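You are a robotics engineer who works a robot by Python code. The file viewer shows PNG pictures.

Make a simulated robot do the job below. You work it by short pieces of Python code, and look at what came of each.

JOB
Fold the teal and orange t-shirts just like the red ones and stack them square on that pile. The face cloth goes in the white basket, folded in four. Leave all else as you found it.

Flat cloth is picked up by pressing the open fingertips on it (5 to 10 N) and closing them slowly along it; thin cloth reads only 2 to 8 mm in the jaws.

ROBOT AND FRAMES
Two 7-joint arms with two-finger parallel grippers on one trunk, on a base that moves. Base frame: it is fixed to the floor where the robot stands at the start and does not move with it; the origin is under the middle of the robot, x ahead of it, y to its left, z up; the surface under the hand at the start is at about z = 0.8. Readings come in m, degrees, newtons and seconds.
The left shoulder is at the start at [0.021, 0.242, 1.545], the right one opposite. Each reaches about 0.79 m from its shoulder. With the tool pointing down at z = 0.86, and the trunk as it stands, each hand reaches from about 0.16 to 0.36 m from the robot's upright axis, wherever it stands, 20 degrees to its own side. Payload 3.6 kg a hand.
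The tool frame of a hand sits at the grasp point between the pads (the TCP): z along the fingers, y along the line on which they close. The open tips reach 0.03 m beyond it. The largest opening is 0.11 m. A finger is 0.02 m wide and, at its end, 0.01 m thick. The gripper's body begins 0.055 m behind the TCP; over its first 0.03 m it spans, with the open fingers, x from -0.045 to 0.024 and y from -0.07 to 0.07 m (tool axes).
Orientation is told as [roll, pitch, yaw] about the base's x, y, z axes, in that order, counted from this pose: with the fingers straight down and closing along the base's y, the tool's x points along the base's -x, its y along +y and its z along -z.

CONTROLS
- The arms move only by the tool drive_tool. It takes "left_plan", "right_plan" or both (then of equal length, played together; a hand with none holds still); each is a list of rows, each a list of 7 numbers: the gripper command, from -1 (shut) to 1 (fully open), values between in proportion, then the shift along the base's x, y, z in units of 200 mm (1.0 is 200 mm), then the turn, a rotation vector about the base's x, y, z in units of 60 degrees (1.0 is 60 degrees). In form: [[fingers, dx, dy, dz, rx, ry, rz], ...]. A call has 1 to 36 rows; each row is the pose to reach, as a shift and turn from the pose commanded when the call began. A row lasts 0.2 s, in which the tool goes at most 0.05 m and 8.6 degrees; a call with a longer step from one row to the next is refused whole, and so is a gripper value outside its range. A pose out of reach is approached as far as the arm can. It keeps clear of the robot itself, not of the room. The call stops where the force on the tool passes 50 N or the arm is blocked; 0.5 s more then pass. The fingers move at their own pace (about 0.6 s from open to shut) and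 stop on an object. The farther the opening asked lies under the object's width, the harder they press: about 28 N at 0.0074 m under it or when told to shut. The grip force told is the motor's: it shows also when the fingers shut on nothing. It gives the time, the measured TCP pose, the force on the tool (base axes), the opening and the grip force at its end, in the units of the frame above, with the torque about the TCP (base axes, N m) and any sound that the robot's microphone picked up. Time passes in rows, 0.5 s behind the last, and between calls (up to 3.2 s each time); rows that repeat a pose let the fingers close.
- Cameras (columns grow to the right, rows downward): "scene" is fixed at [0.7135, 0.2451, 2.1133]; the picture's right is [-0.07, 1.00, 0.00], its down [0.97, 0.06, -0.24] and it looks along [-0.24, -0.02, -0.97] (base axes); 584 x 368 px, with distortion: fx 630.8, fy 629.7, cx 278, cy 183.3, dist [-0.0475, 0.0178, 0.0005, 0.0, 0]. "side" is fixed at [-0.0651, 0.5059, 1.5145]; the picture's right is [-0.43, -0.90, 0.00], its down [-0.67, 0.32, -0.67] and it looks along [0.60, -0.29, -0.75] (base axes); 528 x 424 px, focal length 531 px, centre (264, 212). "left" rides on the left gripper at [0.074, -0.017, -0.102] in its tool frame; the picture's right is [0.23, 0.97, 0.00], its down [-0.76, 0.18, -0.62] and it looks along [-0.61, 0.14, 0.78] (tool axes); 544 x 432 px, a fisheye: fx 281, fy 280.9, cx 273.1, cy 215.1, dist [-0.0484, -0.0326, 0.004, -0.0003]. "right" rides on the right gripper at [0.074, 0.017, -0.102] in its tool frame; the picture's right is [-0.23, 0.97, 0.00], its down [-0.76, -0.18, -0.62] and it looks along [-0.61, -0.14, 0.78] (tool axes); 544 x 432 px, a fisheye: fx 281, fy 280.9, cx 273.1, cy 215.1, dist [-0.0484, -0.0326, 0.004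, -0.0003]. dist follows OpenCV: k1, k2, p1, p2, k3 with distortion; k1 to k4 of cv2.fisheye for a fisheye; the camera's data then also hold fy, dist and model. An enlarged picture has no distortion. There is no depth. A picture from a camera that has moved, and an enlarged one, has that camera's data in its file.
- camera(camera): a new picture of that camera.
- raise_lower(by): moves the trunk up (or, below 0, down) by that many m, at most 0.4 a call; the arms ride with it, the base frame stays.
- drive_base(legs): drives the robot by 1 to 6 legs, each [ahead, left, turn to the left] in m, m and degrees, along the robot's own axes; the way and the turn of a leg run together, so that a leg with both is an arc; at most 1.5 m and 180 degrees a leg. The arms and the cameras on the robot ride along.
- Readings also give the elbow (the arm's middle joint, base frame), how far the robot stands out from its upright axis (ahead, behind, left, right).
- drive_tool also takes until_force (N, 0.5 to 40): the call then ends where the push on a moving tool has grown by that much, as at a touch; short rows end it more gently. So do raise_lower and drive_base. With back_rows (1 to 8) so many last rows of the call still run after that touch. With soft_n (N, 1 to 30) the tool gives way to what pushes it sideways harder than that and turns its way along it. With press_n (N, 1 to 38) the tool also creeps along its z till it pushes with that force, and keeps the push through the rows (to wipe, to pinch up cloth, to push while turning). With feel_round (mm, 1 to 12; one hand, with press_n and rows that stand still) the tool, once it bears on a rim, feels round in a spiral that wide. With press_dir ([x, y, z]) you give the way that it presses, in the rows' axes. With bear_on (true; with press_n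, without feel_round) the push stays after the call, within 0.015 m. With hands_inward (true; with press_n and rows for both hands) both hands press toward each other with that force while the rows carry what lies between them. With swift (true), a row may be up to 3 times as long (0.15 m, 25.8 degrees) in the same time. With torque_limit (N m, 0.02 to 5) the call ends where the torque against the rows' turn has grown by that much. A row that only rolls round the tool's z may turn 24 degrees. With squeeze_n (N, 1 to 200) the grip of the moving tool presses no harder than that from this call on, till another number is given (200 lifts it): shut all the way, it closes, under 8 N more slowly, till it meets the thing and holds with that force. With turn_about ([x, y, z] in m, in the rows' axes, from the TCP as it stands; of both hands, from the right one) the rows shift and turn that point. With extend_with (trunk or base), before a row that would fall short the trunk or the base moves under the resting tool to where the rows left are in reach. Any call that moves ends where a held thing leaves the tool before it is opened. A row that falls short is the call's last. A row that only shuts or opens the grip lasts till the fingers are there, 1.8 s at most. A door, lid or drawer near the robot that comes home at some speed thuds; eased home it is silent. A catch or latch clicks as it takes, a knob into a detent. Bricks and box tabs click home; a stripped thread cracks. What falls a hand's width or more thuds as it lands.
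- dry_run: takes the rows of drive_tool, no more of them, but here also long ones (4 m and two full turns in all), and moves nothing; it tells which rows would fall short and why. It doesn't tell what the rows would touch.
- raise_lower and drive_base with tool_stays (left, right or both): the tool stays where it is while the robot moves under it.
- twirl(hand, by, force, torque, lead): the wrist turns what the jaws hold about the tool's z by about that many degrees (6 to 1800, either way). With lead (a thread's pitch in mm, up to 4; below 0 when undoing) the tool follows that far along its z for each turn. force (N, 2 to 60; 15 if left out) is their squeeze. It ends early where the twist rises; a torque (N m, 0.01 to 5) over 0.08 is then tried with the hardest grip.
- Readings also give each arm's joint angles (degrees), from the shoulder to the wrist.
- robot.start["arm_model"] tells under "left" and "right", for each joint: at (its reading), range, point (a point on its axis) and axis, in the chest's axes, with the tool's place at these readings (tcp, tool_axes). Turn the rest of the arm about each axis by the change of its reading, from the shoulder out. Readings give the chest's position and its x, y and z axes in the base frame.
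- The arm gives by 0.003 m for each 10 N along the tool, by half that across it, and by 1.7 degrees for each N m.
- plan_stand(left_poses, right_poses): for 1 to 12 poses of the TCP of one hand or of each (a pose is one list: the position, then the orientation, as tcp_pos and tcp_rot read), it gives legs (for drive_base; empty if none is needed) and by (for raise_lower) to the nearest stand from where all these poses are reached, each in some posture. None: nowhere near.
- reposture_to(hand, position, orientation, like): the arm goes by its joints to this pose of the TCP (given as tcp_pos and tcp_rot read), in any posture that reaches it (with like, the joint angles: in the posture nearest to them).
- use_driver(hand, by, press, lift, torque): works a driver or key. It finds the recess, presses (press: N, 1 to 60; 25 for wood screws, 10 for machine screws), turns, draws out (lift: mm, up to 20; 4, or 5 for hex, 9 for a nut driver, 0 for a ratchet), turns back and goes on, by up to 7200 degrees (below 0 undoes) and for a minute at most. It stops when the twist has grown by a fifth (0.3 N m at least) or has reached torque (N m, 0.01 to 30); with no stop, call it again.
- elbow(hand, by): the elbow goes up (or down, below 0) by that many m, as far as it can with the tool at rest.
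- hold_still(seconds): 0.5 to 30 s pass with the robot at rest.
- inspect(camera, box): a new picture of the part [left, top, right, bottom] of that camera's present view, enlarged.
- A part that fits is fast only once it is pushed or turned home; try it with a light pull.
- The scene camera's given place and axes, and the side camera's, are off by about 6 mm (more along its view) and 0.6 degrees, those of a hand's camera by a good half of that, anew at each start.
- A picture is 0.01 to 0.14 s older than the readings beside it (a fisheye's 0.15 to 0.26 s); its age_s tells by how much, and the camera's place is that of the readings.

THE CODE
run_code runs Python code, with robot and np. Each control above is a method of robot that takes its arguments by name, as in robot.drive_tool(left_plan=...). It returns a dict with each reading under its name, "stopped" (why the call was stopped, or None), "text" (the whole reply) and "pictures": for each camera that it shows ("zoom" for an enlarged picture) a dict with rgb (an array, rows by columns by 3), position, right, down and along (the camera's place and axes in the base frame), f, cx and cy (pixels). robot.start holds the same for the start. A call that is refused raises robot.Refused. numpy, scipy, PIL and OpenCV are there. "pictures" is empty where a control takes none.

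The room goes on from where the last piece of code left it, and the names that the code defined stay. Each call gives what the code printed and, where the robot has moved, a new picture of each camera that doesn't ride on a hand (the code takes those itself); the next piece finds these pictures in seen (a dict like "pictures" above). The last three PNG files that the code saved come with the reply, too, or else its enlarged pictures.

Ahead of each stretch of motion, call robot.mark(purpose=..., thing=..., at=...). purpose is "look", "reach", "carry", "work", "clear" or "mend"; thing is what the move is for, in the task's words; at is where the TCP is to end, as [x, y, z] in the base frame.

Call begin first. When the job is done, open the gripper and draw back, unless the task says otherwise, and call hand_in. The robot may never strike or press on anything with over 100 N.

Request:
begin()

```text
The code runs in /workdir/runs/start0.
clock: 0.0
left_tcp_pos: [0.2668, 0.3166, 1.0495]
left_tcp_rot: [0.1, -0.5, 0.0]
left_contact_force: [0.0, 0.0, 0.0]
left_wrist_torque: [0.0, 0.0, 0.0]
left_finger_gap: 0.11
left_gripper_force: 0.1
left_joint angles: [-13.2, 28.2, -8.8, 108.7, 59.2, -108.2, 50.9]
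left_elbow: [-0.0152, 0.385, 1.269]
right_tcp_pos: [0.3452, 0.0296, 1.0388]
right_tcp_rot: [0.1, 0.2, 0.0]
right_contact_force: [0.0, 0.0, 0.0]
right_wrist_torque: [0.0, 0.0, 0.0]
right_finger_gap: 0.11
right_gripper_force: 0.1
right_joint angles: [53.1, 1.5, -101.3, 69.1, -145.4, 80.2, -125.0]
right_elbow: [0.2671, -0.2209, 1.3518]
trunk travel left (down, up): [-0.658, 0.105]
robot x, y, heading: [-0.0009, 0.0021, -0.0]
stands out: [0.41, 0.28, 0.46, 0.3]
chest position: [0.0014, 0.0001, 1.5448]
chest axes: [[1.0, 0.0, -0.0029], [0.0, 1.0, -0.0001], [0.0029, 0.0001, 1.0]]
at 0 s; pictures: scene, side
```

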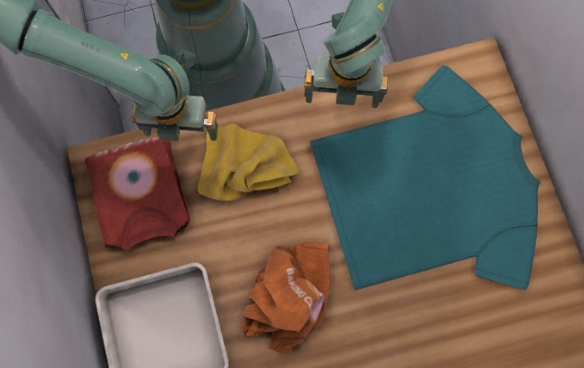

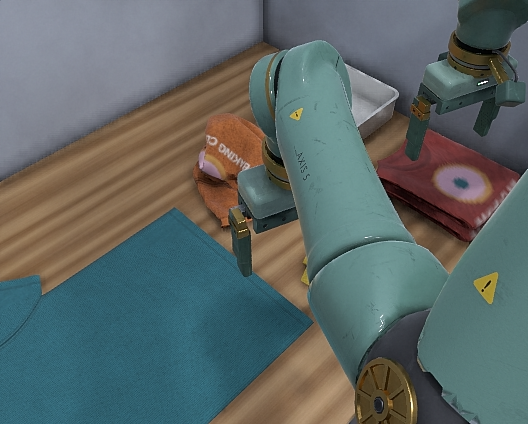

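```python
import numpy as np, cv2, json
from PIL import Image
print(robot.start.keys())
for k,v in robot.start.items():
    if k not in('pictures','text'): print(k,v)
for k,p in robot.start['pictures'].items():
    print(k,{a:(b if a!='rgb' else b.shape) for a,b in p.items()})
r=robot.inspect(camera='scene',box=[70,120,220,270])
print({a:(b if a!='rgb' else b.shape) for a,b in r['pictures']['zoom'].items()})
r=robot.inspect(camera='scene',box=[180,110,350,360])
r=robot.inspect(camera='side',box=[360,120,528,260])
```

```text
dict_keys(['stopped', 'text', 'clock', 'left_tcp_pos', 'left_tcp_rot', 'left_contact_force', 'left_wrist_torque', 'left_finger_gap', 'left_gripper_force', 'left_joint angles', 'left_elbow', 'right_tcp_pos', 'right_tcp_rot', 'right_contact_force', 'right_wrist_torque', 'right_finger_gap', 'right_gripper_force', 'right_joint angles', 'right_elbow', 'trunk travel left (down, up)', 'robot x, y, heading', 'stands out', 'chest position', 'chest axes', 'pictures', 'arm_model'])
stopped None
clock 0.0
left_tcp_pos [0.2668, 0.3166, 1.0495]
left_tcp_rot [0.1, -0.5, 0.0]
left_contact_force [0.0, 0.0, 0.0]
left_wrist_torque [0.0, 0.0, 0.0]
left_finger_gap 0.11
left_gripper_force 0.1
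left_joint angles [-13.2, 28.2, -8.8, 108.7, 59.2, -108.2, 50.9]
left_elbow [-0.0152, 0.385, 1.269]
right_tcp_pos [0.3452, 0.0296, 1.0388]
right_tcp_rot [0.1, 0.2, 0.0]
right_contact_force [0.0, 0.0, 0.0]
right_wrist_torque [0.0, 0.0, 0.0]
right_finger_gap 0.11
right_gripper_force 0.1
right_joint angles [53.1, 1.5, -101.3, 69.1, -145.4, 80.2, -125.0]
right_elbow [0.2671, -0.2209, 1.3518]
trunk travel left (down, up) [-0.658, 0.105]
robot x, y, heading [-0.0009, 0.0021, -0.0]
stands out [0.41, 0.28, 0.46, 0.3]
chest position [0.0014, 0.0001, 1.5448]
chest axes [[1.0, 0.0, -0.0029], [0.0, 1.0, -0.0001], [0.0029, 0.0001, 1.0]]
arm_model {'left': {'at': [-13.15, 28.16, -8.83, 108.66, 59.2, -108.23, 50.86], 'range': [[-66.0, 170.0], [-23.0, 147.0], [-147.0, 147.0], [2.0, 144.0], [-164.0, 164.0], [-164.0, 164.0], [-172.0, 172.0]], 'point': [[0.0196, 0.1735, 0.0003], [0.0196, 0.2415, 0.0003], [0.0008, 0.2857, -0.0801], [-0.0153, 0.3848, -0.2762], [0.0764, 0.3709, -0.3031], [0.2645, 0.3162, -0.3041], [0.2651, 0.3162, -0.3591]], 'axis': [[0.0, -1.0, -0.0001], [0.9738, 0.0, -0.2272], [0.2004, -0.472, 0.8585], [-0.2555, -0.8711, -0.4193], [-0.9602, 0.2792, 0.0049], [-0.6774, -0.547, 0.4918], [-0.0114, -0.0012, 0.9999]], 'slides': [False, False, False, False, False, False, False], 'tcp': [0.2667, 0.3164, -0.4941], 'tool_axes': [[-0.9999, 0.0002, -0.0114], [0.0002, 1.0, 0.0012], [0.0114, 0.0012, -0.9999]]}, 'right': {'at': [53.06, 1.49, -101.28, 69.08, -145.44, 80.23, -124.96], 'range': [[-66.0, 170.0], [-23.0, 147.0], [-147.0, 147.0], [2.0, 144.0], [-164.0, 164.0], [-164.0, 164.0], [-172.0, 172.0]], 'point': [[0.0196, -0.1739, 0.0002], [0.0196, -0.2419, 0.0002], [0.0944, -0.2444, -0.056], [0.2661, -0.2214, -0.1922], [0.3068, -0.1488, -0.2413], [0.3449, 0.0287, -0.3146], [0.3449, 0.0289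, -0.3696]], 'axis': [[0.0, -1.0, -0.0001], [-0.6007, 0.0001, -0.7994], [0.7992, -0.0258, -0.6005], [0.5932, 0.1955, 0.781], [0.1946, 0.9065, -0.3747], [-0.7094, 0.4979, -0.4988], [0.0002, 0.0029, -1.0]], 'slides': [False, False, False, False, False, False, False], 'tcp': [0.345, 0.0293, -0.5046], 'tool_axes': [[-1.0, 0.0003, -0.0002], [0.0003, 1.0, 0.0029], [0.0002, 0.0029, -1.0]]}}
scene {'position': array([0.7135, 0.2451, 2.1133]), 'right': array([-0.066 ,  0.9978,  0.    ]), 'down': array([ 0.9679,  0.064 , -0.243 ]), 'along': array([-0.2424, -0.016 , -0.97  ]), 'f': 630.8, 'cx': 278.0, 'cy': 183.3, 'fy': 629.7, 'dist': array([-0.0475,  0.0178,  0.0005,  0.    ,  0.    ]), 'model': 'radial', 'age_s': 0.092, 'rgb': (368, 584, 3)}
right {'position': array([0.2709, 0.0455, 1.1414]), 'right': array([0.2283, 0.9736, 0.0015]), 'down': array([ 0.7631, -0.1798,  0.6208]), 'along': array([ 0.6046, -0.1406, -0.784 ]), 'f': 281.0, 'cx': 273.1, 'cy': 215.1, 'fy': 280.9, 'dist': array([-0.0484, -0.0326,  0.004 , -0.0003]), 'model': 'fisheye', 'age_s': 0.218, 'rgb': (432, 544, 3)}
left {'position': array([0.1921, 0.2994, 1.1508]), 'right': array([-0.2261,  0.9741, -0.0015]), 'down': array([0.7567, 0.1766, 0.6295]), 'along': array([ 0.6135,  0.1413, -0.777 ]), 'f': 281.0, 'cx': 273.1, 'cy': 215.1, 'fy': 280.9, 'dist': array([-0.0484, -0.0326,  0.004 , -0.0003]), 'model': 'fisheye', 'age_s': 0.174, 'rgb': (432, 544, 3)}
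side {'position': array([-0.0651,  0.5059,  1.5145]), 'right': array([-0.4282, -0.9037,  0.    ]), 'down': array([-0.6743,  0.3195, -0.6658]), 'along': array([ 0.6017, -0.2851, -0.7461]), 'f': 531.4, 'cx': 264.0, 'cy': 212.0, 'age_s': 0.109, 'rgb': (424, 528, 3)}
{'position': array([0.7135, 0.2451, 2.1133]), 'right': array([-0.066 ,  0.9978,  0.    ]), 'down': array([ 0.9679,  0.064 , -0.243 ]), 'along': array([-0.2424, -0.016 , -0.97  ]), 'f': 1553.2, 'cx': 621.0, 'cy': 157.1, 'age_s': 0.092, 'rgb': (372, 584, 3)}
at 0 s; pictures: 002_zoom.png, 003_zoom.png, 004_zoom.png
```

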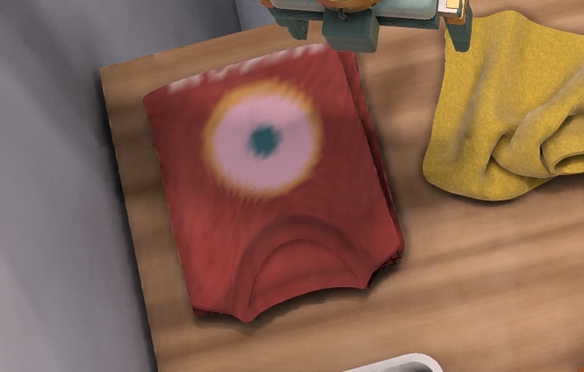

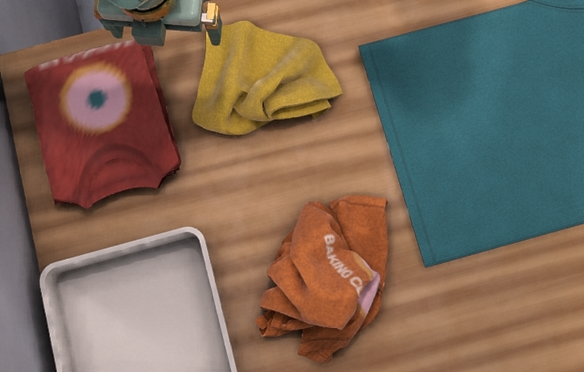

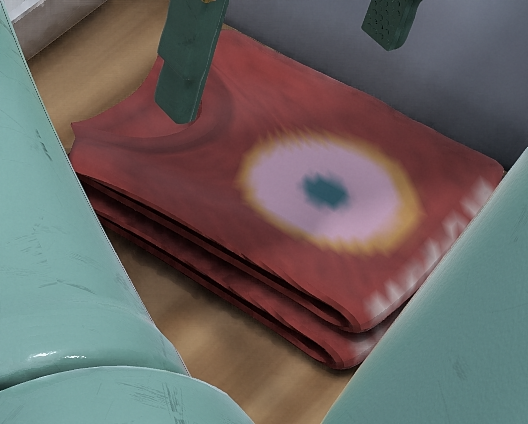

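```python
def save(p,name,scale=1):
    im=Image.fromarray(p['rgb'] if isinstance(p,dict) else p)
    if scale!=1: im=im.resize((int(im.width*scale),int(im.height*scale)),Image.LANCZOS)
    im.save(name)
S0=robot.start['pictures']
save(S0['left'],'l.png',2); save(S0['right'],'r.png',2); save(S0['scene'],'s.png',2)
```

```text
at 0 s; pictures: l.png, r.png, s.png
```

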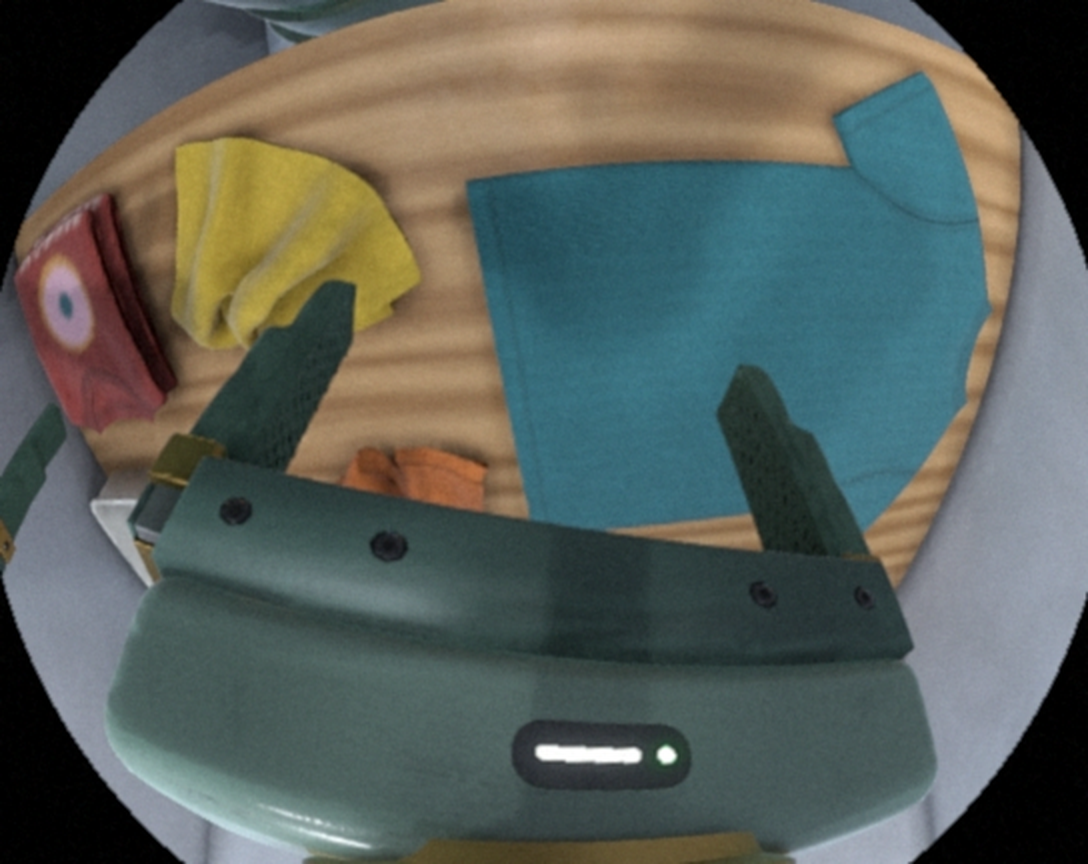

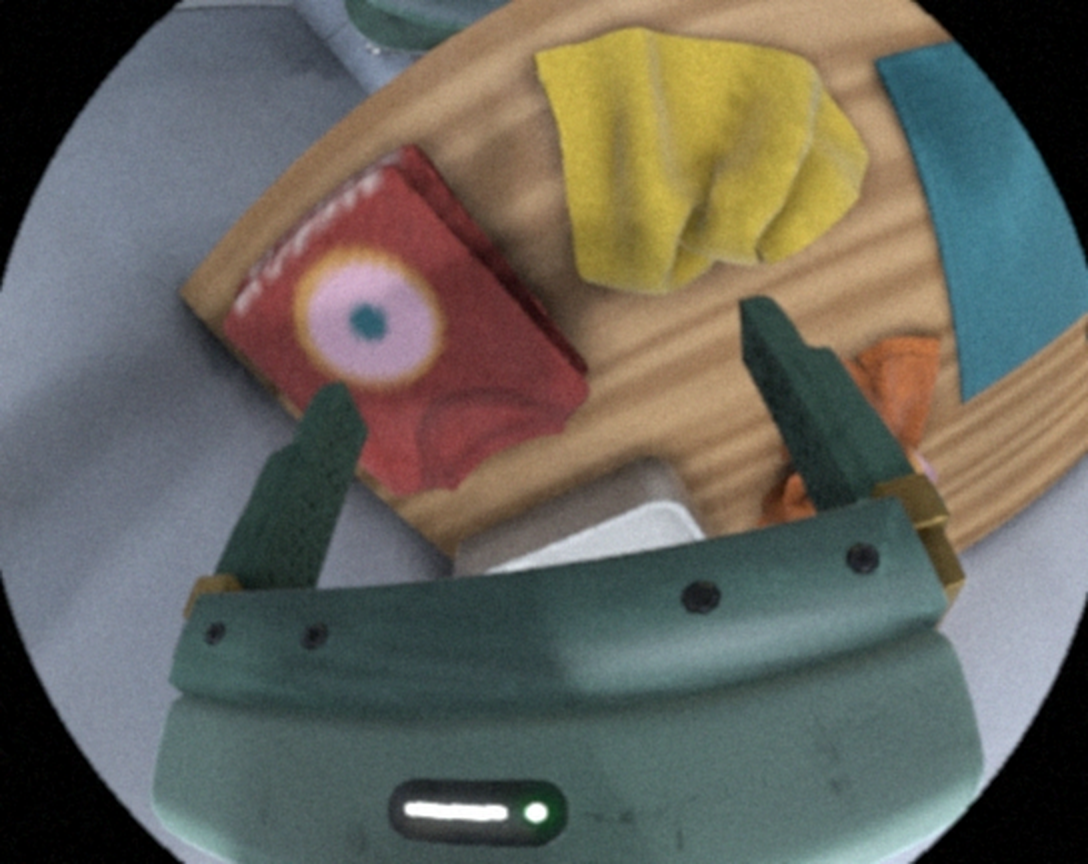

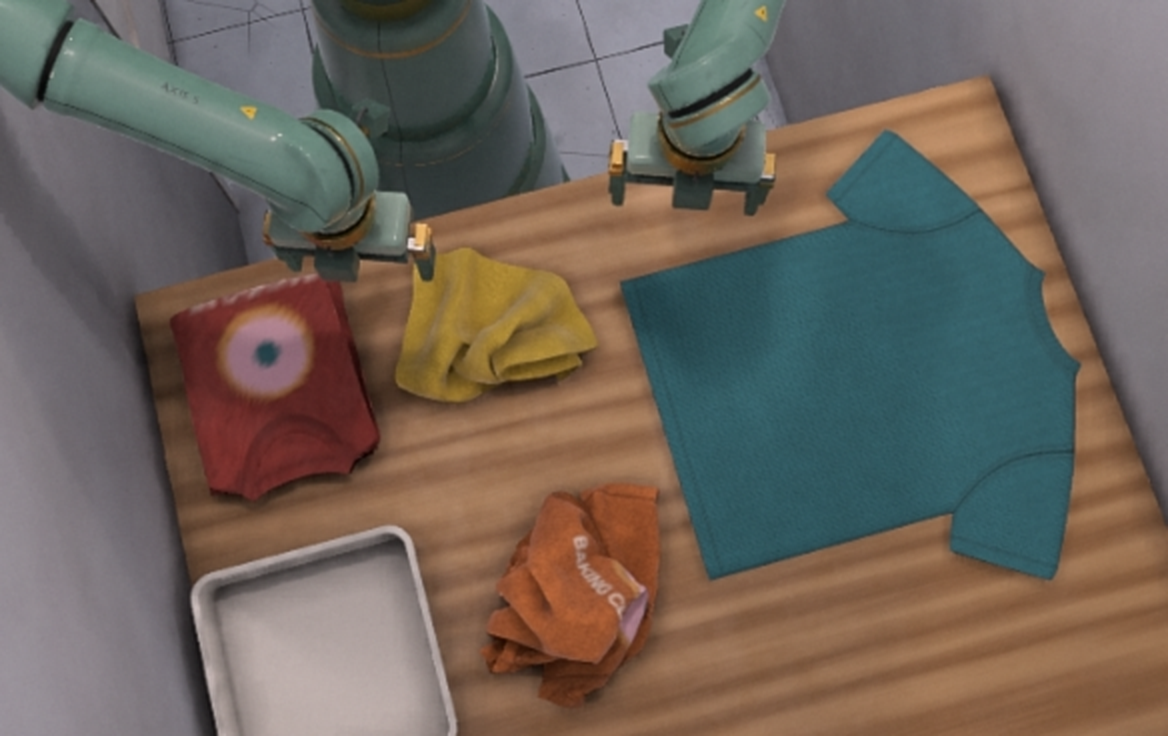

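```python
from scipy.spatial.transform import Rotation as Rot
def project(p,P):
    P=np.asarray(P,float); d=P-p['position']
    x=d@p['right']; y=d@p['down']; z=d@p['along']
    m=p.get('model'); f=p['f']; fy=p.get('fy',f)
    if m=='fisheye':
        r=np.hypot(x,y); th=np.arctan2(r,z); k=p['dist']
        td=th*(1+k[0]*th**2+k[1]*th**4+k[2]*th**6+k[3]*th**8)
        s=td/np.maximum(r,1e-9); a=x*s;b=y*s
        bad=th>1.35
        a=np.where(bad,1e3,a)
    else:
        a=x/z;b=y/z
        if m=='radial':
            k=p['dist']; r2=a*a+b*b; s=1+k[0]*r2+k[1]*r2*r2+k[4]*r2**3
            a,b=a*s+2*k[2]*a*b+k[3]*(r2+2*a*a), b*s+k[2]*(r2+2*b*b)+2*k[3]*a*b
        a=np.where(z<=0,1e3,a)
    return np.stack([f*a+p['cx'],fy*b+p['cy']],-1)
def ray(p,uv):
    uv=np.asarray(uv,float).reshape(-1,1,2); f=p['f']; fy=p.get('fy',f)
    K=np.array([[f,0,p['cx']],[0,fy,p['cy']],[0,0,1]]); m=p.get('model')
    if m=='fisheye': n=cv2.fisheye.undistortPoints(uv,K,np.array(p['dist']))
    elif m=='radial': n=cv2.undistortPoints(uv,K,np.array(p['dist']))
    else: n=cv2.undistortPoints(uv,K,None)
    n=n.reshape(-1,2)
    d=n[:,:1]*p['right']+n[:,1:]*p['down']+p['along']
    return d/np.linalg.norm(d,axis=1,keepdims=True)
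def unproj(p,uv,z=0.8):
    d=ray(p,uv); t=(z-p['position'][2])/d[:,2]
    return p['position']+d*t[:,None]
def tri(obs):
    A=np.zeros((3,3));b=np.zeros(3);L=[]
    for p,uv in obs:
        d=ray(p,uv)[0];M=np.eye(3)-np.outer(d,d);A+=M;b+=M@p['position'];L.append((M,p['position']))
    X=np.linalg.solve(A,b)
    return X,[round(float(np.linalg.norm(M@(X-o))),4) for M,o in L]
np.set_printoptions(precision=4,suppress=True,linewidth=150)
sc,sd,lf,rt=S0['scene'],S0['side'],S0['left'],S0['right']
print('teal hem near',tri([(sc,(310.5,141)),(sd,(314,322)),(lf,(233.5,90.5)),(rt,(438,30))]))
print('teal hem far',tri([(sc,(355,289)),(sd,(176,207)),(rt,(482,201))]))
print('teal hem near',tri([(sc,(310.5,141)),(sd,(314,322))]))
print('teal hem far',tri([(sc,(355,289)),(sd,(176,207))]))
print('sleeve near',tri([(sc,(444,64)),(lf,(461,35.5))]))
print('sleeve near2',tri([(sc,(414,97)),(lf,(416.5,59))]))
print('red centre',tri([(sc,(133,176.5)),(sd,(463,183)),(lf,(32.5,152)),(rt,(184,160))]))
print('table corners',unproj(sc,[(68,148),(496,38)]))
print('far corner',unproj(sd,[(264,42),(0,180)]))
```

```text
teal hem near (array([0.2799, 0.2722, 0.8015]), [0.0168, 0.0124, 0.0043, 0.0033])
teal hem far (array([0.5944, 0.3852, 0.8007]), [0.0126, 0.0136, 0.0024])
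teal hem near (array([0.2798, 0.2748, 0.8031]), [0.0145, 0.0145])
teal hem far (array([0.5958, 0.3843, 0.7995]), [0.013, 0.013])
sleeve near (array([0.061 , 0.5919, 0.7487]), [0.0036, 0.0036])
sleeve near2 (array([0.1563, 0.5159, 0.7611]), [0.0068, 0.0068])
red centre (array([ 0.3942, -0.092 ,  0.8384]), [0.0128, 0.0119, 0.0039, 0.0048])
table corners [[ 0.336  -0.2404  0.8   ]
 [ 0.0081  0.7005  0.8   ]]
far corner [[ 1.0305 -0.0132  0.8   ]
 [ 0.8002  0.6523  0.8   ]]
at 0 s; pictures: none, as the robot has not moved
```

```python
TH=np.radians(19.2)
U=np.array([np.cos(TH),np.sin(TH),0]);V=np.array([-np.sin(TH),np.cos(TH),0])
def T2B(u,v,z=0.8): return u*U+v*V+np.array([0,0,z])
def B2T(P):
    P=np.asarray(P); return np.stack([P@U,P@V,P[...,2]],-1)
def ortho(p,name=None,ur=(0.15,1.0),vr=(-0.42,0.74),res=0.001,z=0.8,grid=0.1,marks=()):
    # picture: up = +u (away from robot), left = +v   (the robot's view)
    us=np.arange(ur[1],ur[0],-res);vs=np.arange(vr[1],vr[0],-res)
    uu,vv=np.meshgrid(us,vs,indexing='ij')
    P=uu[...,None]*U+vv[...,None]*V+np.array([0,0,z])
    m=project(p,P).astype(np.float32)
    im=cv2.remap(p['rgb'],m[...,0],m[...,1],cv2.INTER_CUBIC)
    raw=im.copy()
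    if grid:
        ov=im.copy()
        for u in np.arange(np.ceil(ur[0]/grid)*grid,ur[1],grid):
            y=int(round((ur[1]-u)/res));cv2.line(ov,(0,y),(im.shape[1],y),(255,255,255),1)
        for v in np.arange(np.ceil(vr[0]/grid)*grid,vr[1],grid):
            x=int(round((vr[1]-v)/res));cv2.line(ov,(x,0),(x,im.shape[0]),(255,255,255),1)
        im=cv2.addWeighted(ov,0.35,im,0.65,0)
        for u in np.arange(np.ceil(ur[0]/grid)*grid,ur[1],grid):
            y=int(round((ur[1]-u)/res));cv2.putText(im,'%.2f'%u,(2,y-2),0,0.42,(255,255,0),1,cv2.LINE_AA)
        for v in np.arange(np.ceil(vr[0]/grid)*grid,vr[1],grid):
            x=int(round((vr[1]-v)/res));cv2.putText(im,'%.2f'%v,(x+2,12),0,0.42,(255,255,0),1,cv2.LINE_AA)
    for (u,v) in marks:
        cv2.drawMarker(im,(int(round((vr[1]-v)/res)),int(round((ur[1]-u)/res))),(255,0,255),0,12,1)
    if name: Image.fromarray(im).save(name)
    return raw
ortho(sc,'o1.png');ortho(sd,'o2.png')
print('floor/wall right',B2T(unproj(sc,[(82,0),(85,70),(120,105),(124,128)],0)))
print('floor/wall left',B2T(unproj(sc,[(385,55),(392,20)],0)))
for k in('left','right'): print(k,B2T(robot.start[k+'_elbow']),B2T(robot.start[k+'_tcp_pos']))
r=robot.inspect(camera='scene',box=[0,0,200,160])
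save(r['pictures']['zoom'],'z.png',2)
```

```text
floor/wall right [[-0.638  -0.3836  0.    ]
 [-0.3532 -0.4263  0.    ]
 [-0.1851 -0.3306  0.    ]
 [-0.096  -0.3346  0.    ]]
floor/wall left [[-0.1185  0.6431  0.    ]
 [-0.247   0.7121  0.    ]]
left [0.1123 0.3686 1.269 ] [0.3561 0.2112 1.0495]
right [ 0.1796 -0.2965  1.3518] [ 0.3357 -0.0856  1.0388]
at 0 s; pictures: o1.png, o2.png, z.png
```

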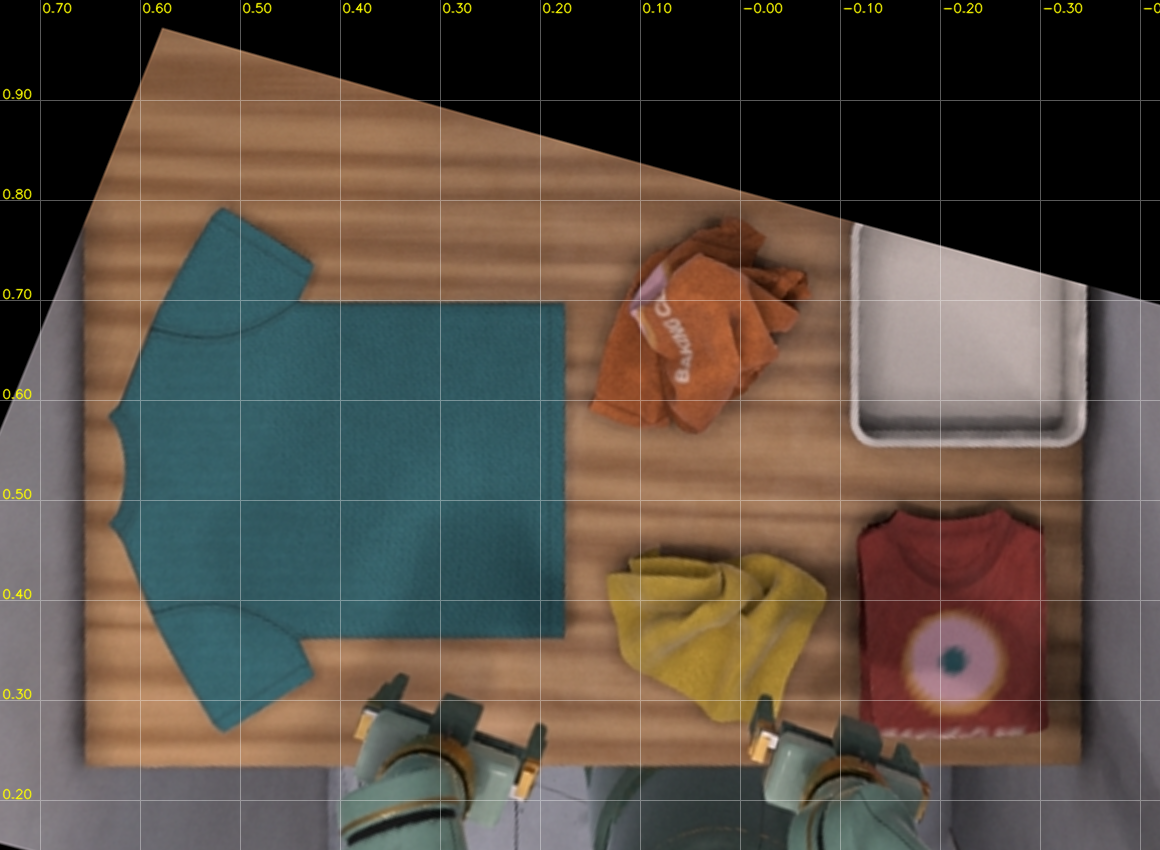

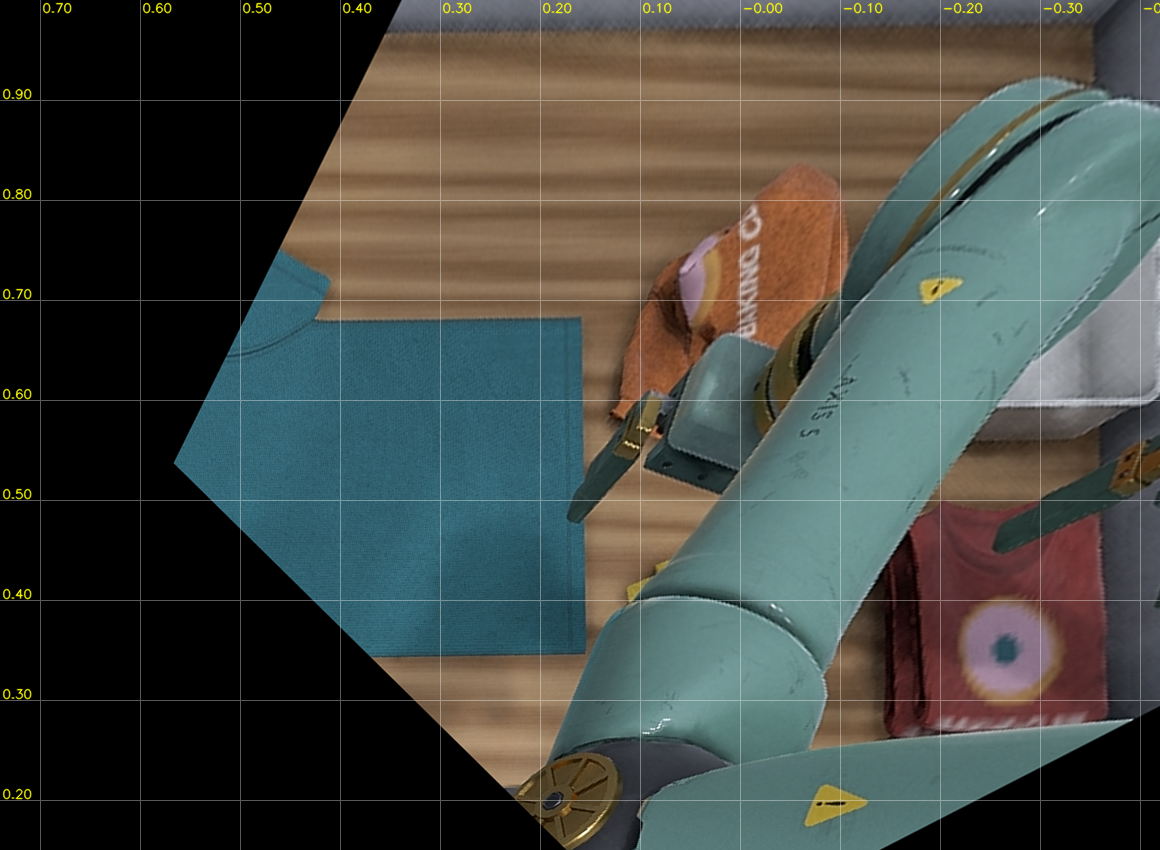

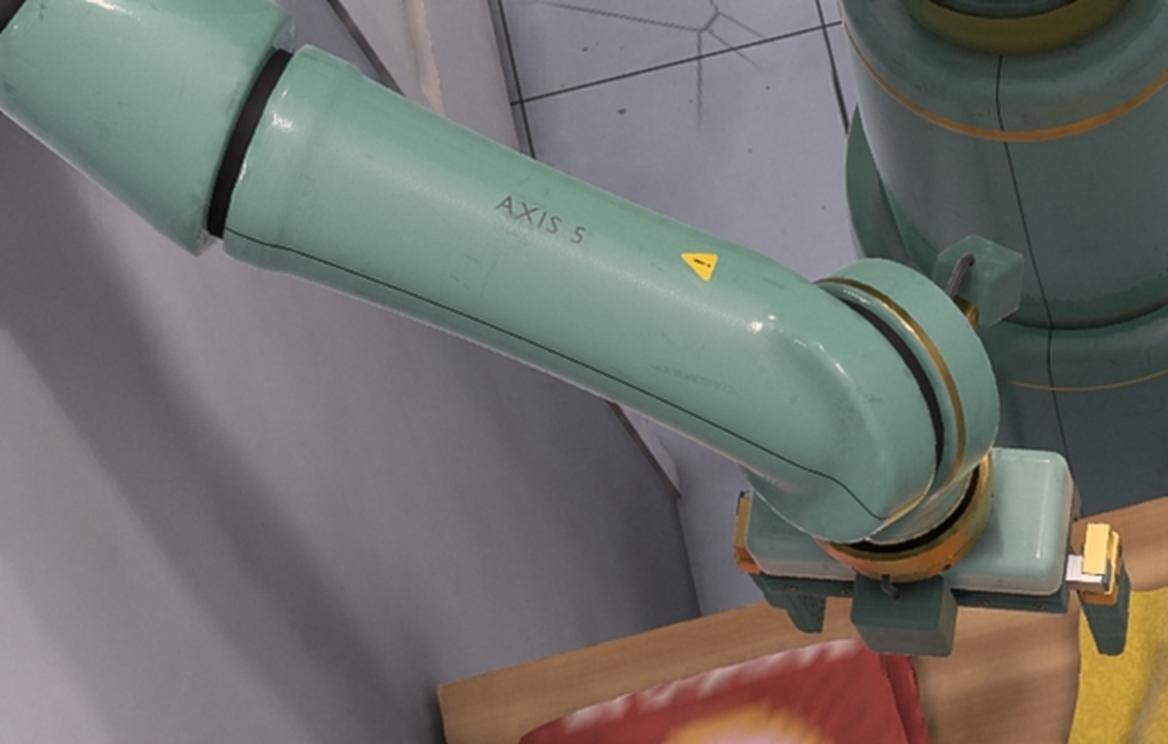

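```python
r=robot.inspect(camera='scene',box=[120,0,320,130]); z=r['pictures']['zoom']
im=cv2.resize(z['rgb'],None,fx=2,fy=2,interpolation=cv2.INTER_CUBIC)
for zz,rr,c in[(0.0,0.28,(255,0,0)),(0.0,0.2,(255,128,0)),(0.3,0.2,(255,255,0)),(0.6,0.13,(0,255,255)),(0.8,0.11,(0,0,255))]:
    a=np.linspace(0,2*np.pi,100);P=np.stack([rr*np.cos(a),rr*np.sin(a),zz+0*a],-1)
    cv2.polylines(im,[(project(z,P)*2).astype(np.int32)],True,c,1)
save(im,'z.png')
def pose(u,v,z,yaw=0,roll=0,pitch=0): return list(T2B(u,v,z))+[roll,pitch,yaw+19.2]
print(robot.plan_stand(left_poses=[pose(0.30,0.53,0.83),pose(0.77,0.53,0.83)],right_poses=[pose(0.37,0.2,0.83),pose(0.69,0.2,0.83)])['text'])
print(robot.plan_stand(left_poses=[pose(0.30,0.53,0.83),pose(0.61,0.53,0.83)],right_poses=[pose(0.37,0.2,0.83),pose(0.53,0.2,0.83)])['text'])
print(robot.dry_run(left_plan=[[1,*((T2B(0.6,0.53,0.83)-robot.start['left_tcp_pos'])/0.2),0,0,0.3]])['text'])
r=robot.inspect(camera='left',box=[60,0,260,80])
save(r['pictures']['zoom'],'z2.png',2)
r=robot.inspect(camera='right',box=[100,0,300,100])
save(r['pictures']['zoom'],'z3.png',2)
```

```text
legs: None
by: None
legs: [[0.0, 0.3, 0.0], [0.0, 0.0, 15.0]]
by: -0.3
left hand would fall short: row 1 (row 1: the arm is stretched; short by 0.203 m and 8.0 degrees; the last pose is in reach with the trunk moved by -0.4 m; with extend_with the robot looks for a place from which the rows are in reach)
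at 0 s; pictures: scene, side, z.png, z2.png, z3.png
```

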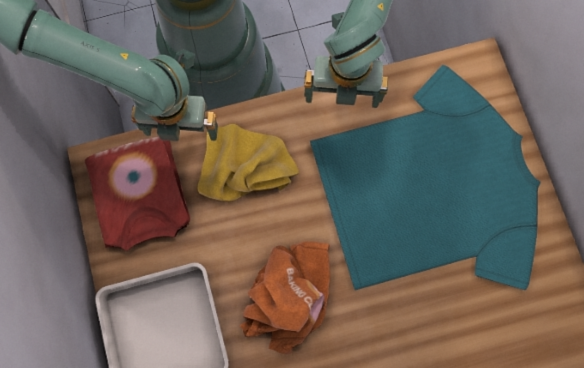

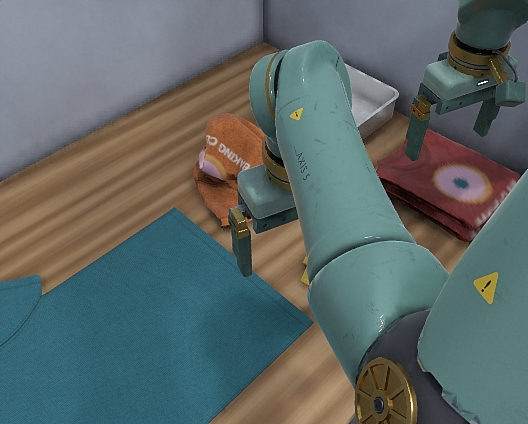

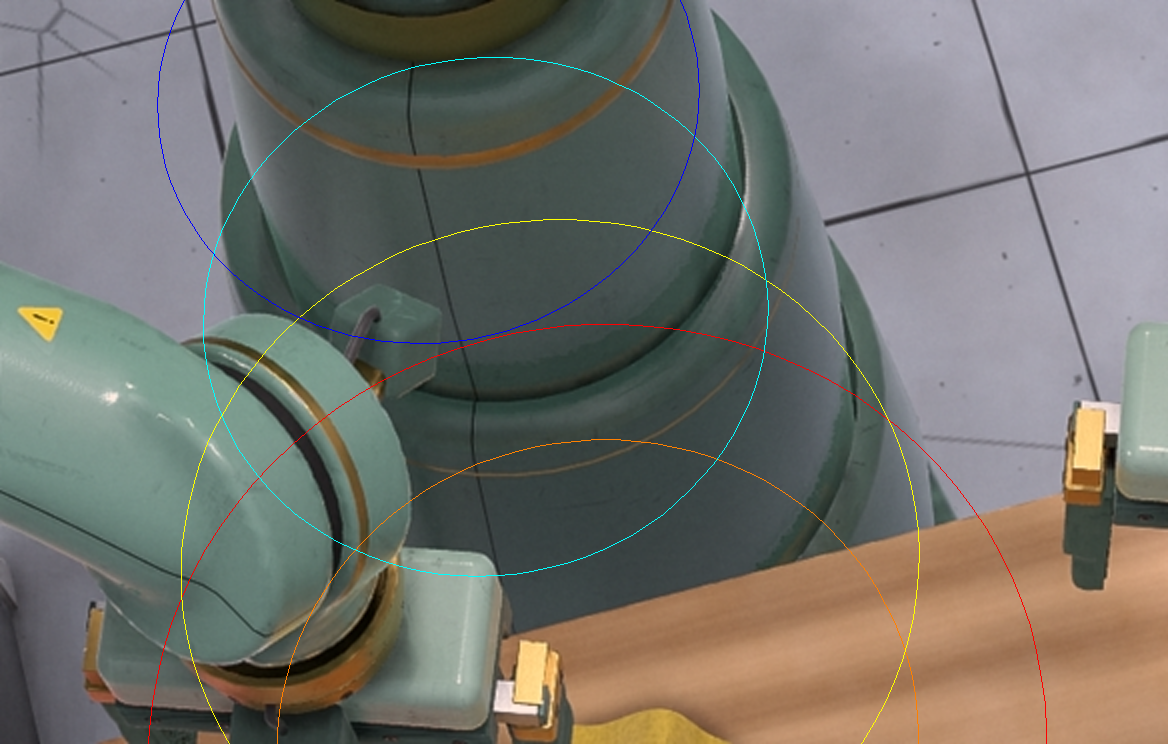

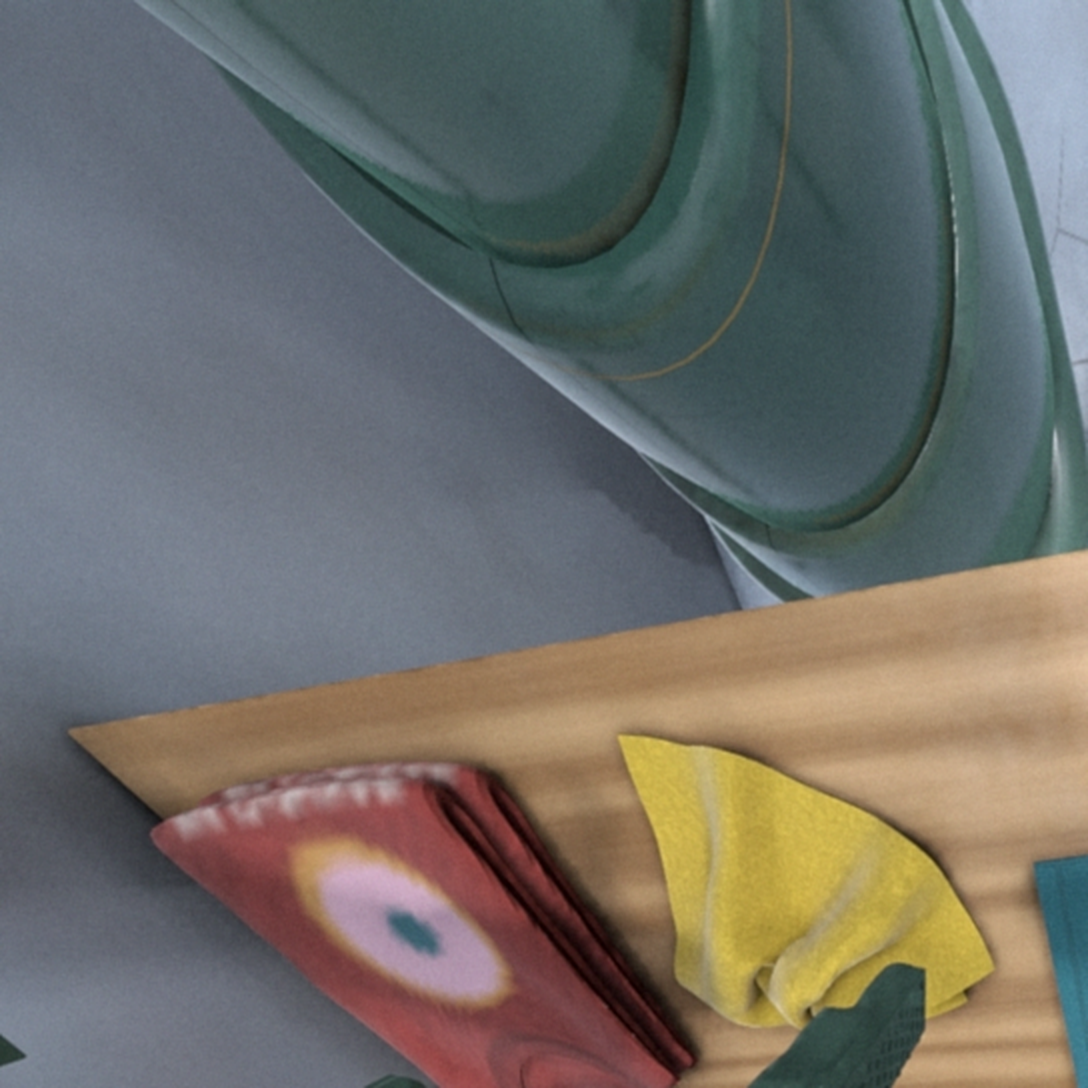

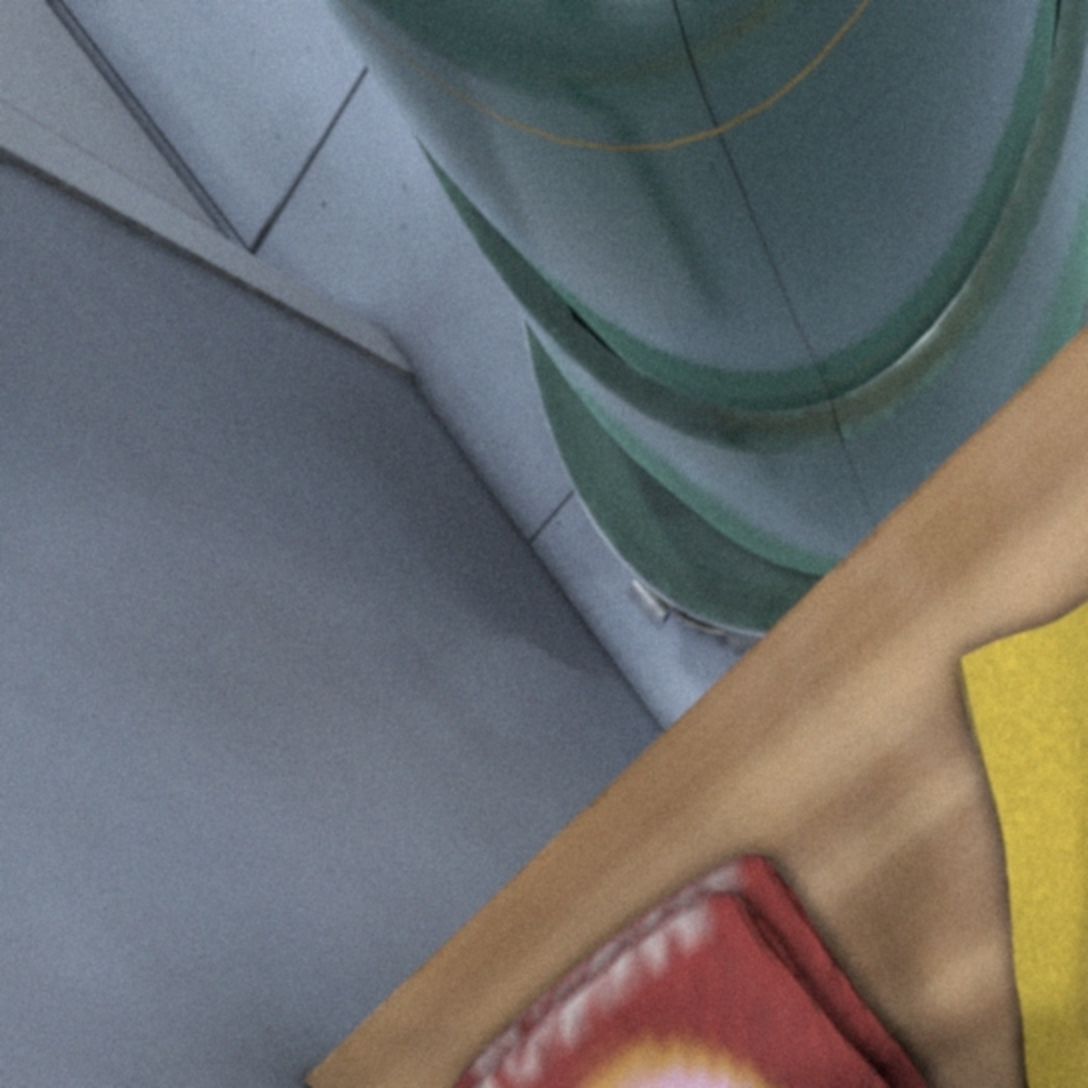

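```python
def hit_v(p,uv,v):
    d=ray(p,uv); t=(v-p['position']@V)/(d@V); return B2T(p['position']+d*t[:,None])
print('scene on right wall',hit_v(sc,[(0,100),(0,200),(0,367),(0,50)],-0.345))
print('scene on left wall',hit_v(sc,[(583,0),(583,100),(450,0),(400,0)],0.66))
print('side on right wall',hit_v(sd,[(300,0),(420,0),(527,0)],-0.345))
zr=r['pictures']['zoom']
print('right cam floor/wall',B2T(unproj(zr,np.array([(415,375),(530,540),(665,728),(385,328),(250,250),(50,0)])/2,0)))
print('right cam table',B2T(unproj(zr,np.array([(305,1080),(1087,328)])/2,0.8)))
ortho(lf,'o1.png');ortho(rt,'o2.png')
```

```text
scene on right wall [[ 0.2597 -0.345   1.1418]
 [ 0.4526 -0.345   1.2132]
 [ 0.6949 -0.345   1.3066]
 [ 0.1442 -0.345   1.0999]]
scene on left wall [[ 0.3436  0.66    1.1423]
 [ 0.4877  0.66    1.0236]
 [ 0.0415  0.66    0.642 ]
 [-0.1691  0.66    0.2942]]
side on right wall [[ 0.8498 -0.345   0.9545]
 [ 0.5633 -0.345   1.0563]
 [ 0.3834 -0.345   1.1202]]
right cam floor/wall [[-0.1964 -0.365   0.    ]
 [-0.0672 -0.366   0.    ]
 [ 0.1141 -0.3637  0.    ]
 [-0.2281 -0.3627  0.    ]
 [-0.317  -0.4213  0.    ]
 [-0.4661 -0.4311  0.    ]]
right cam table [[ 0.2282 -0.3592  0.8   ]
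 [ 0.2227  0.0187  0.8   ]]
at 0 s; pictures: o1.png, o2.png
```

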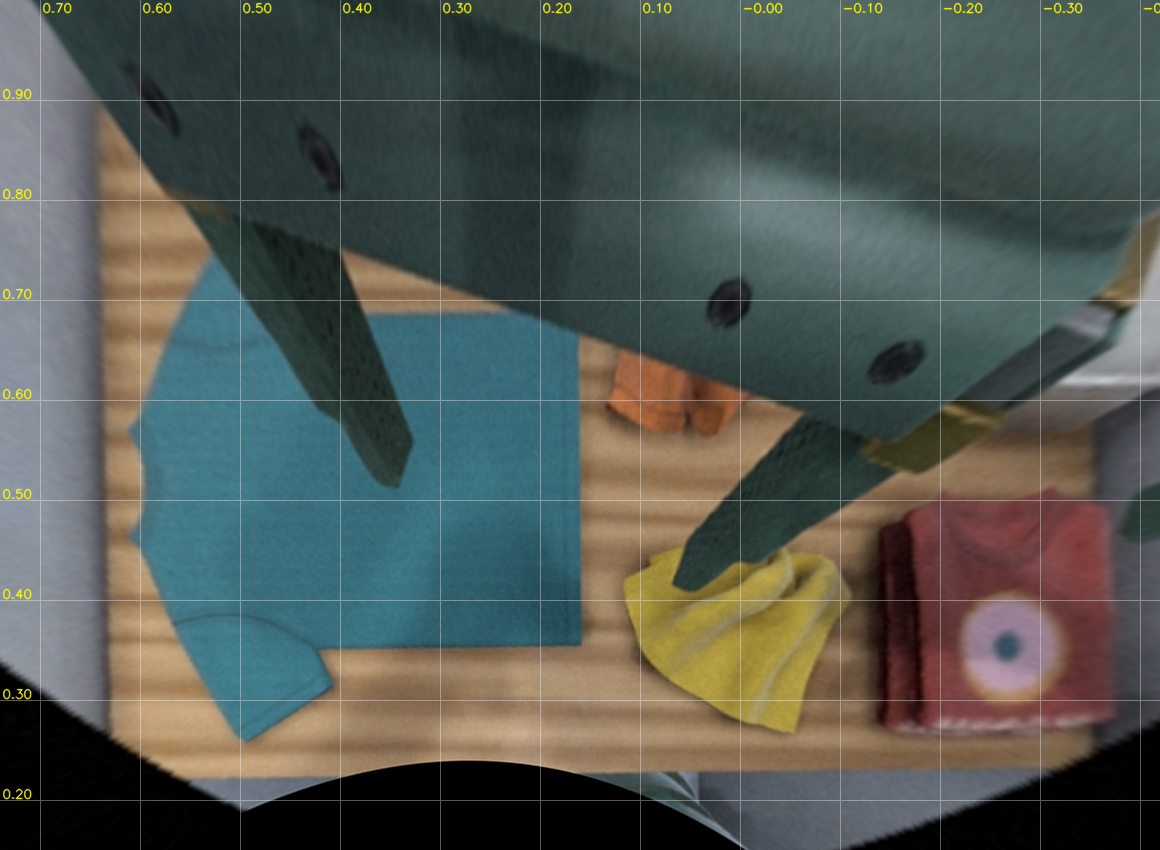

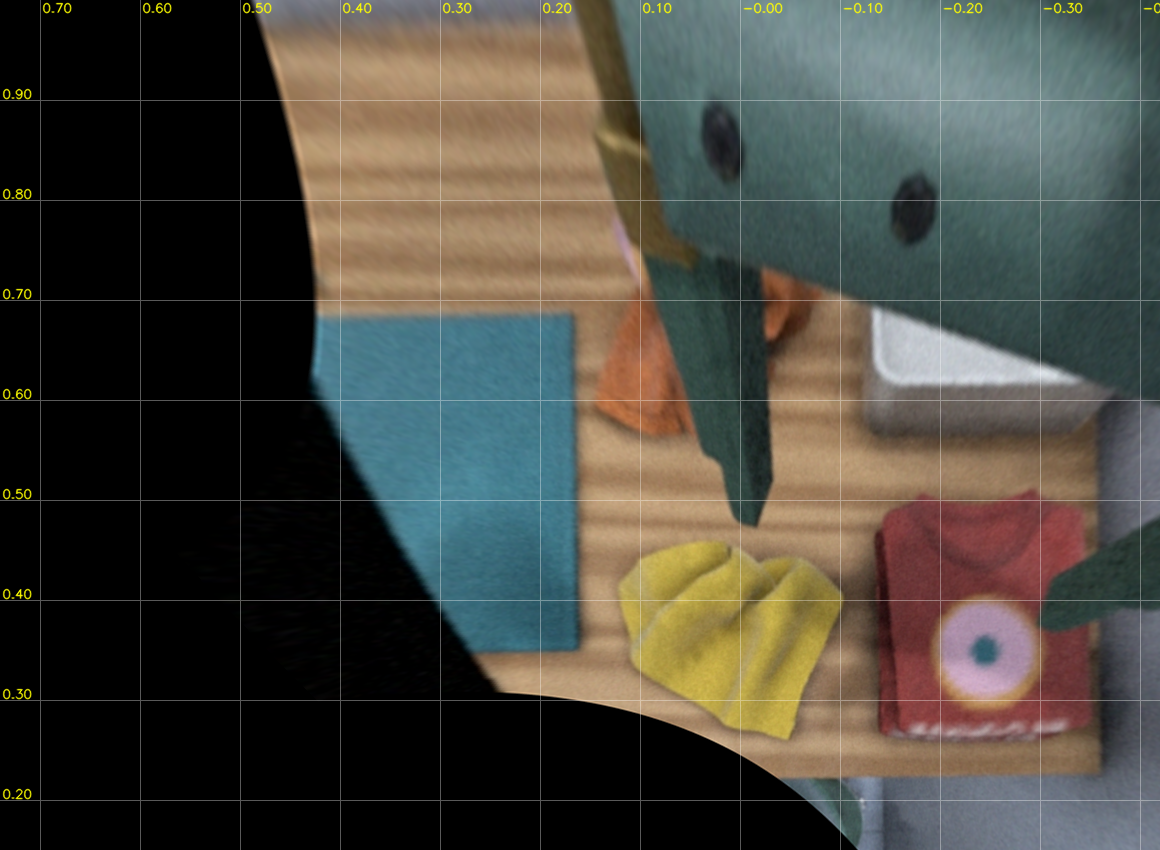

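```python
from scipy.optimize import least_squares
obsT={'scene':{'hn':(0.362,0.176),'hf':(0.697,0.175),'st':(0.268,0.517),'sl':(0.325,0.427),'nn':(0.476,0.630),'nf':(0.587,0.631),'af':(0.698,0.443),'fl':(0.733,0.427),'tc':(0.236,-0.341)},
'side':{'hn':(0.346,0.155),'hf':(0.683,0.159),'af':(0.679,0.425),'fl':(0.717,0.410)},
'left':{'hn':(0.355,0.159),'st':(0.257,0.497),'sl':(0.314,0.407),'nn':(0.462,0.611),'nf':(0.570,0.612)},
'right':{'hn':(0.350,0.161),'hf':(0.687,0.167),'tc':(0.228,-0.360)}}
def corr(p,x):
    q=dict(p);R=Rot.from_rotvec(x[3:6]).as_matrix();q['position']=p['position']+x[:3]
    for k in('right','down','along'): q[k]=R@p[k]
    return q
names=sorted(obsT['scene']);cams=['scene','side','left','right']
px={c:{n:project(S0[c],T2B(*uv)) for n,uv in obsT[c].items()} for c in cams}
def res(x):
    r=[];z=x[24]
    for i,c in enumerate(cams):
        xc=x[6*i:6*i+6];q=corr(S0[c],xc);s=(0.006,0.008) if i<2 else (0.004,0.005)
        r+=list(xc[:3]/s[0])+list(xc[3:]/s[1])
        for n,uv in px[c].items():
            j=names.index(n);r+=list((project(q,T2B(x[25+2*j],x[26+2*j],z))-uv)/0.8)
    r.append((z-0.802)/0.005)
    return np.array(r)
x0=np.r_[np.zeros(24),0.8,np.array([obsT['scene'][n] for n in names]).ravel()]
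s=least_squares(res,x0);print(s.cost,s.x[24]);print(s.x[:24].reshape(4,6))
for j,n in enumerate(names):print(n,s.x[25+2*j:27+2*j])
CAL={c:s.x[6*i:6*i+6] for i,c in enumerate(cams[:2])}
def fix(p,c): return corr(p,CAL[c]) if c in CAL else p
def cam(c): return fix(robot.camera(camera=c)['pictures'][c],c)
def zoom(c,box): return fix(robot.inspect(camera=c,box=[int(b) for b in box])['pictures']['zoom'],c)
ortho(fix(sc,'scene'),'o1.png')

AM=robot.start['arm_model']
def fk(hand,q):
    m=AM[hand];R=np.eye(3);t=np.zeros(3);pts=[]
    for i in range(7):
        p=np.array(m['point'][i]);a=np.array(m['axis'][i]);a=a/np.linalg.norm(a)
        pts.append(R@p+t)
        th=np.radians(q[i]-m['at'][i]);K=np.array([[0,-a[2],a[1]],[a[2],0,-a[0]],[-a[1],a[0],0]])
        Ri=np.eye(3)+np.sin(th)*K+(1-np.cos(th))*K@K
        t=t+R@(p-Ri@p);R=R@Ri
    return R@np.array(m['tcp'])+t,R@np.array(m['tool_axes']).T,np.array(pts)
for h in('left','right'): print(fk(h,np.zeros(7))[2],fk(h,np.zeros(7))[0])
```

```text
4.470250329688286 0.800525358319671
[[-0.0012 -0.0029  0.0003 -0.0077  0.0023  0.0114]
 [ 0.0034  0.0029 -0.0015  0.0027 -0.0009  0.0024]
 [-0.0029 -0.0001  0.0022  0.002   0.0009 -0.0026]
 [ 0.0019  0.0002 -0.0007 -0.     -0.0001 -0.0015]]
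af [0.6842 0.4299]
fl [0.7207 0.4149]
hf [0.6872 0.1642]
hn [0.3519 0.16  ]
nf [0.5714 0.6164]
nn [0.4614 0.6145]
sl [0.312 0.41 ]
st [0.2547 0.5002]
tc [ 0.2297 -0.3592]
[[ 0.0196  0.1735  0.0003]
 [ 0.0196  0.2415  0.0003]
 [ 0.0196  0.2415 -0.0934]
 [ 0.0489  0.2415 -0.3117]
 [ 0.0198  0.2416 -0.4038]
 [ 0.0198  0.2416 -0.5997]
 [ 0.0198  0.2416 -0.6547]] [ 0.0199  0.2416 -0.7897]
[[ 0.0196 -0.1739  0.0002]
 [ 0.0196 -0.2419  0.0002]
 [ 0.0196 -0.242  -0.0934]
 [ 0.0489 -0.2419 -0.3118]
 [ 0.0198 -0.2418 -0.4039]
 [ 0.0198 -0.2418 -0.5997]
 [ 0.0198 -0.2418 -0.6547]] [ 0.0199 -0.2417 -0.7897]
at 0 s; pictures: o1.png
```

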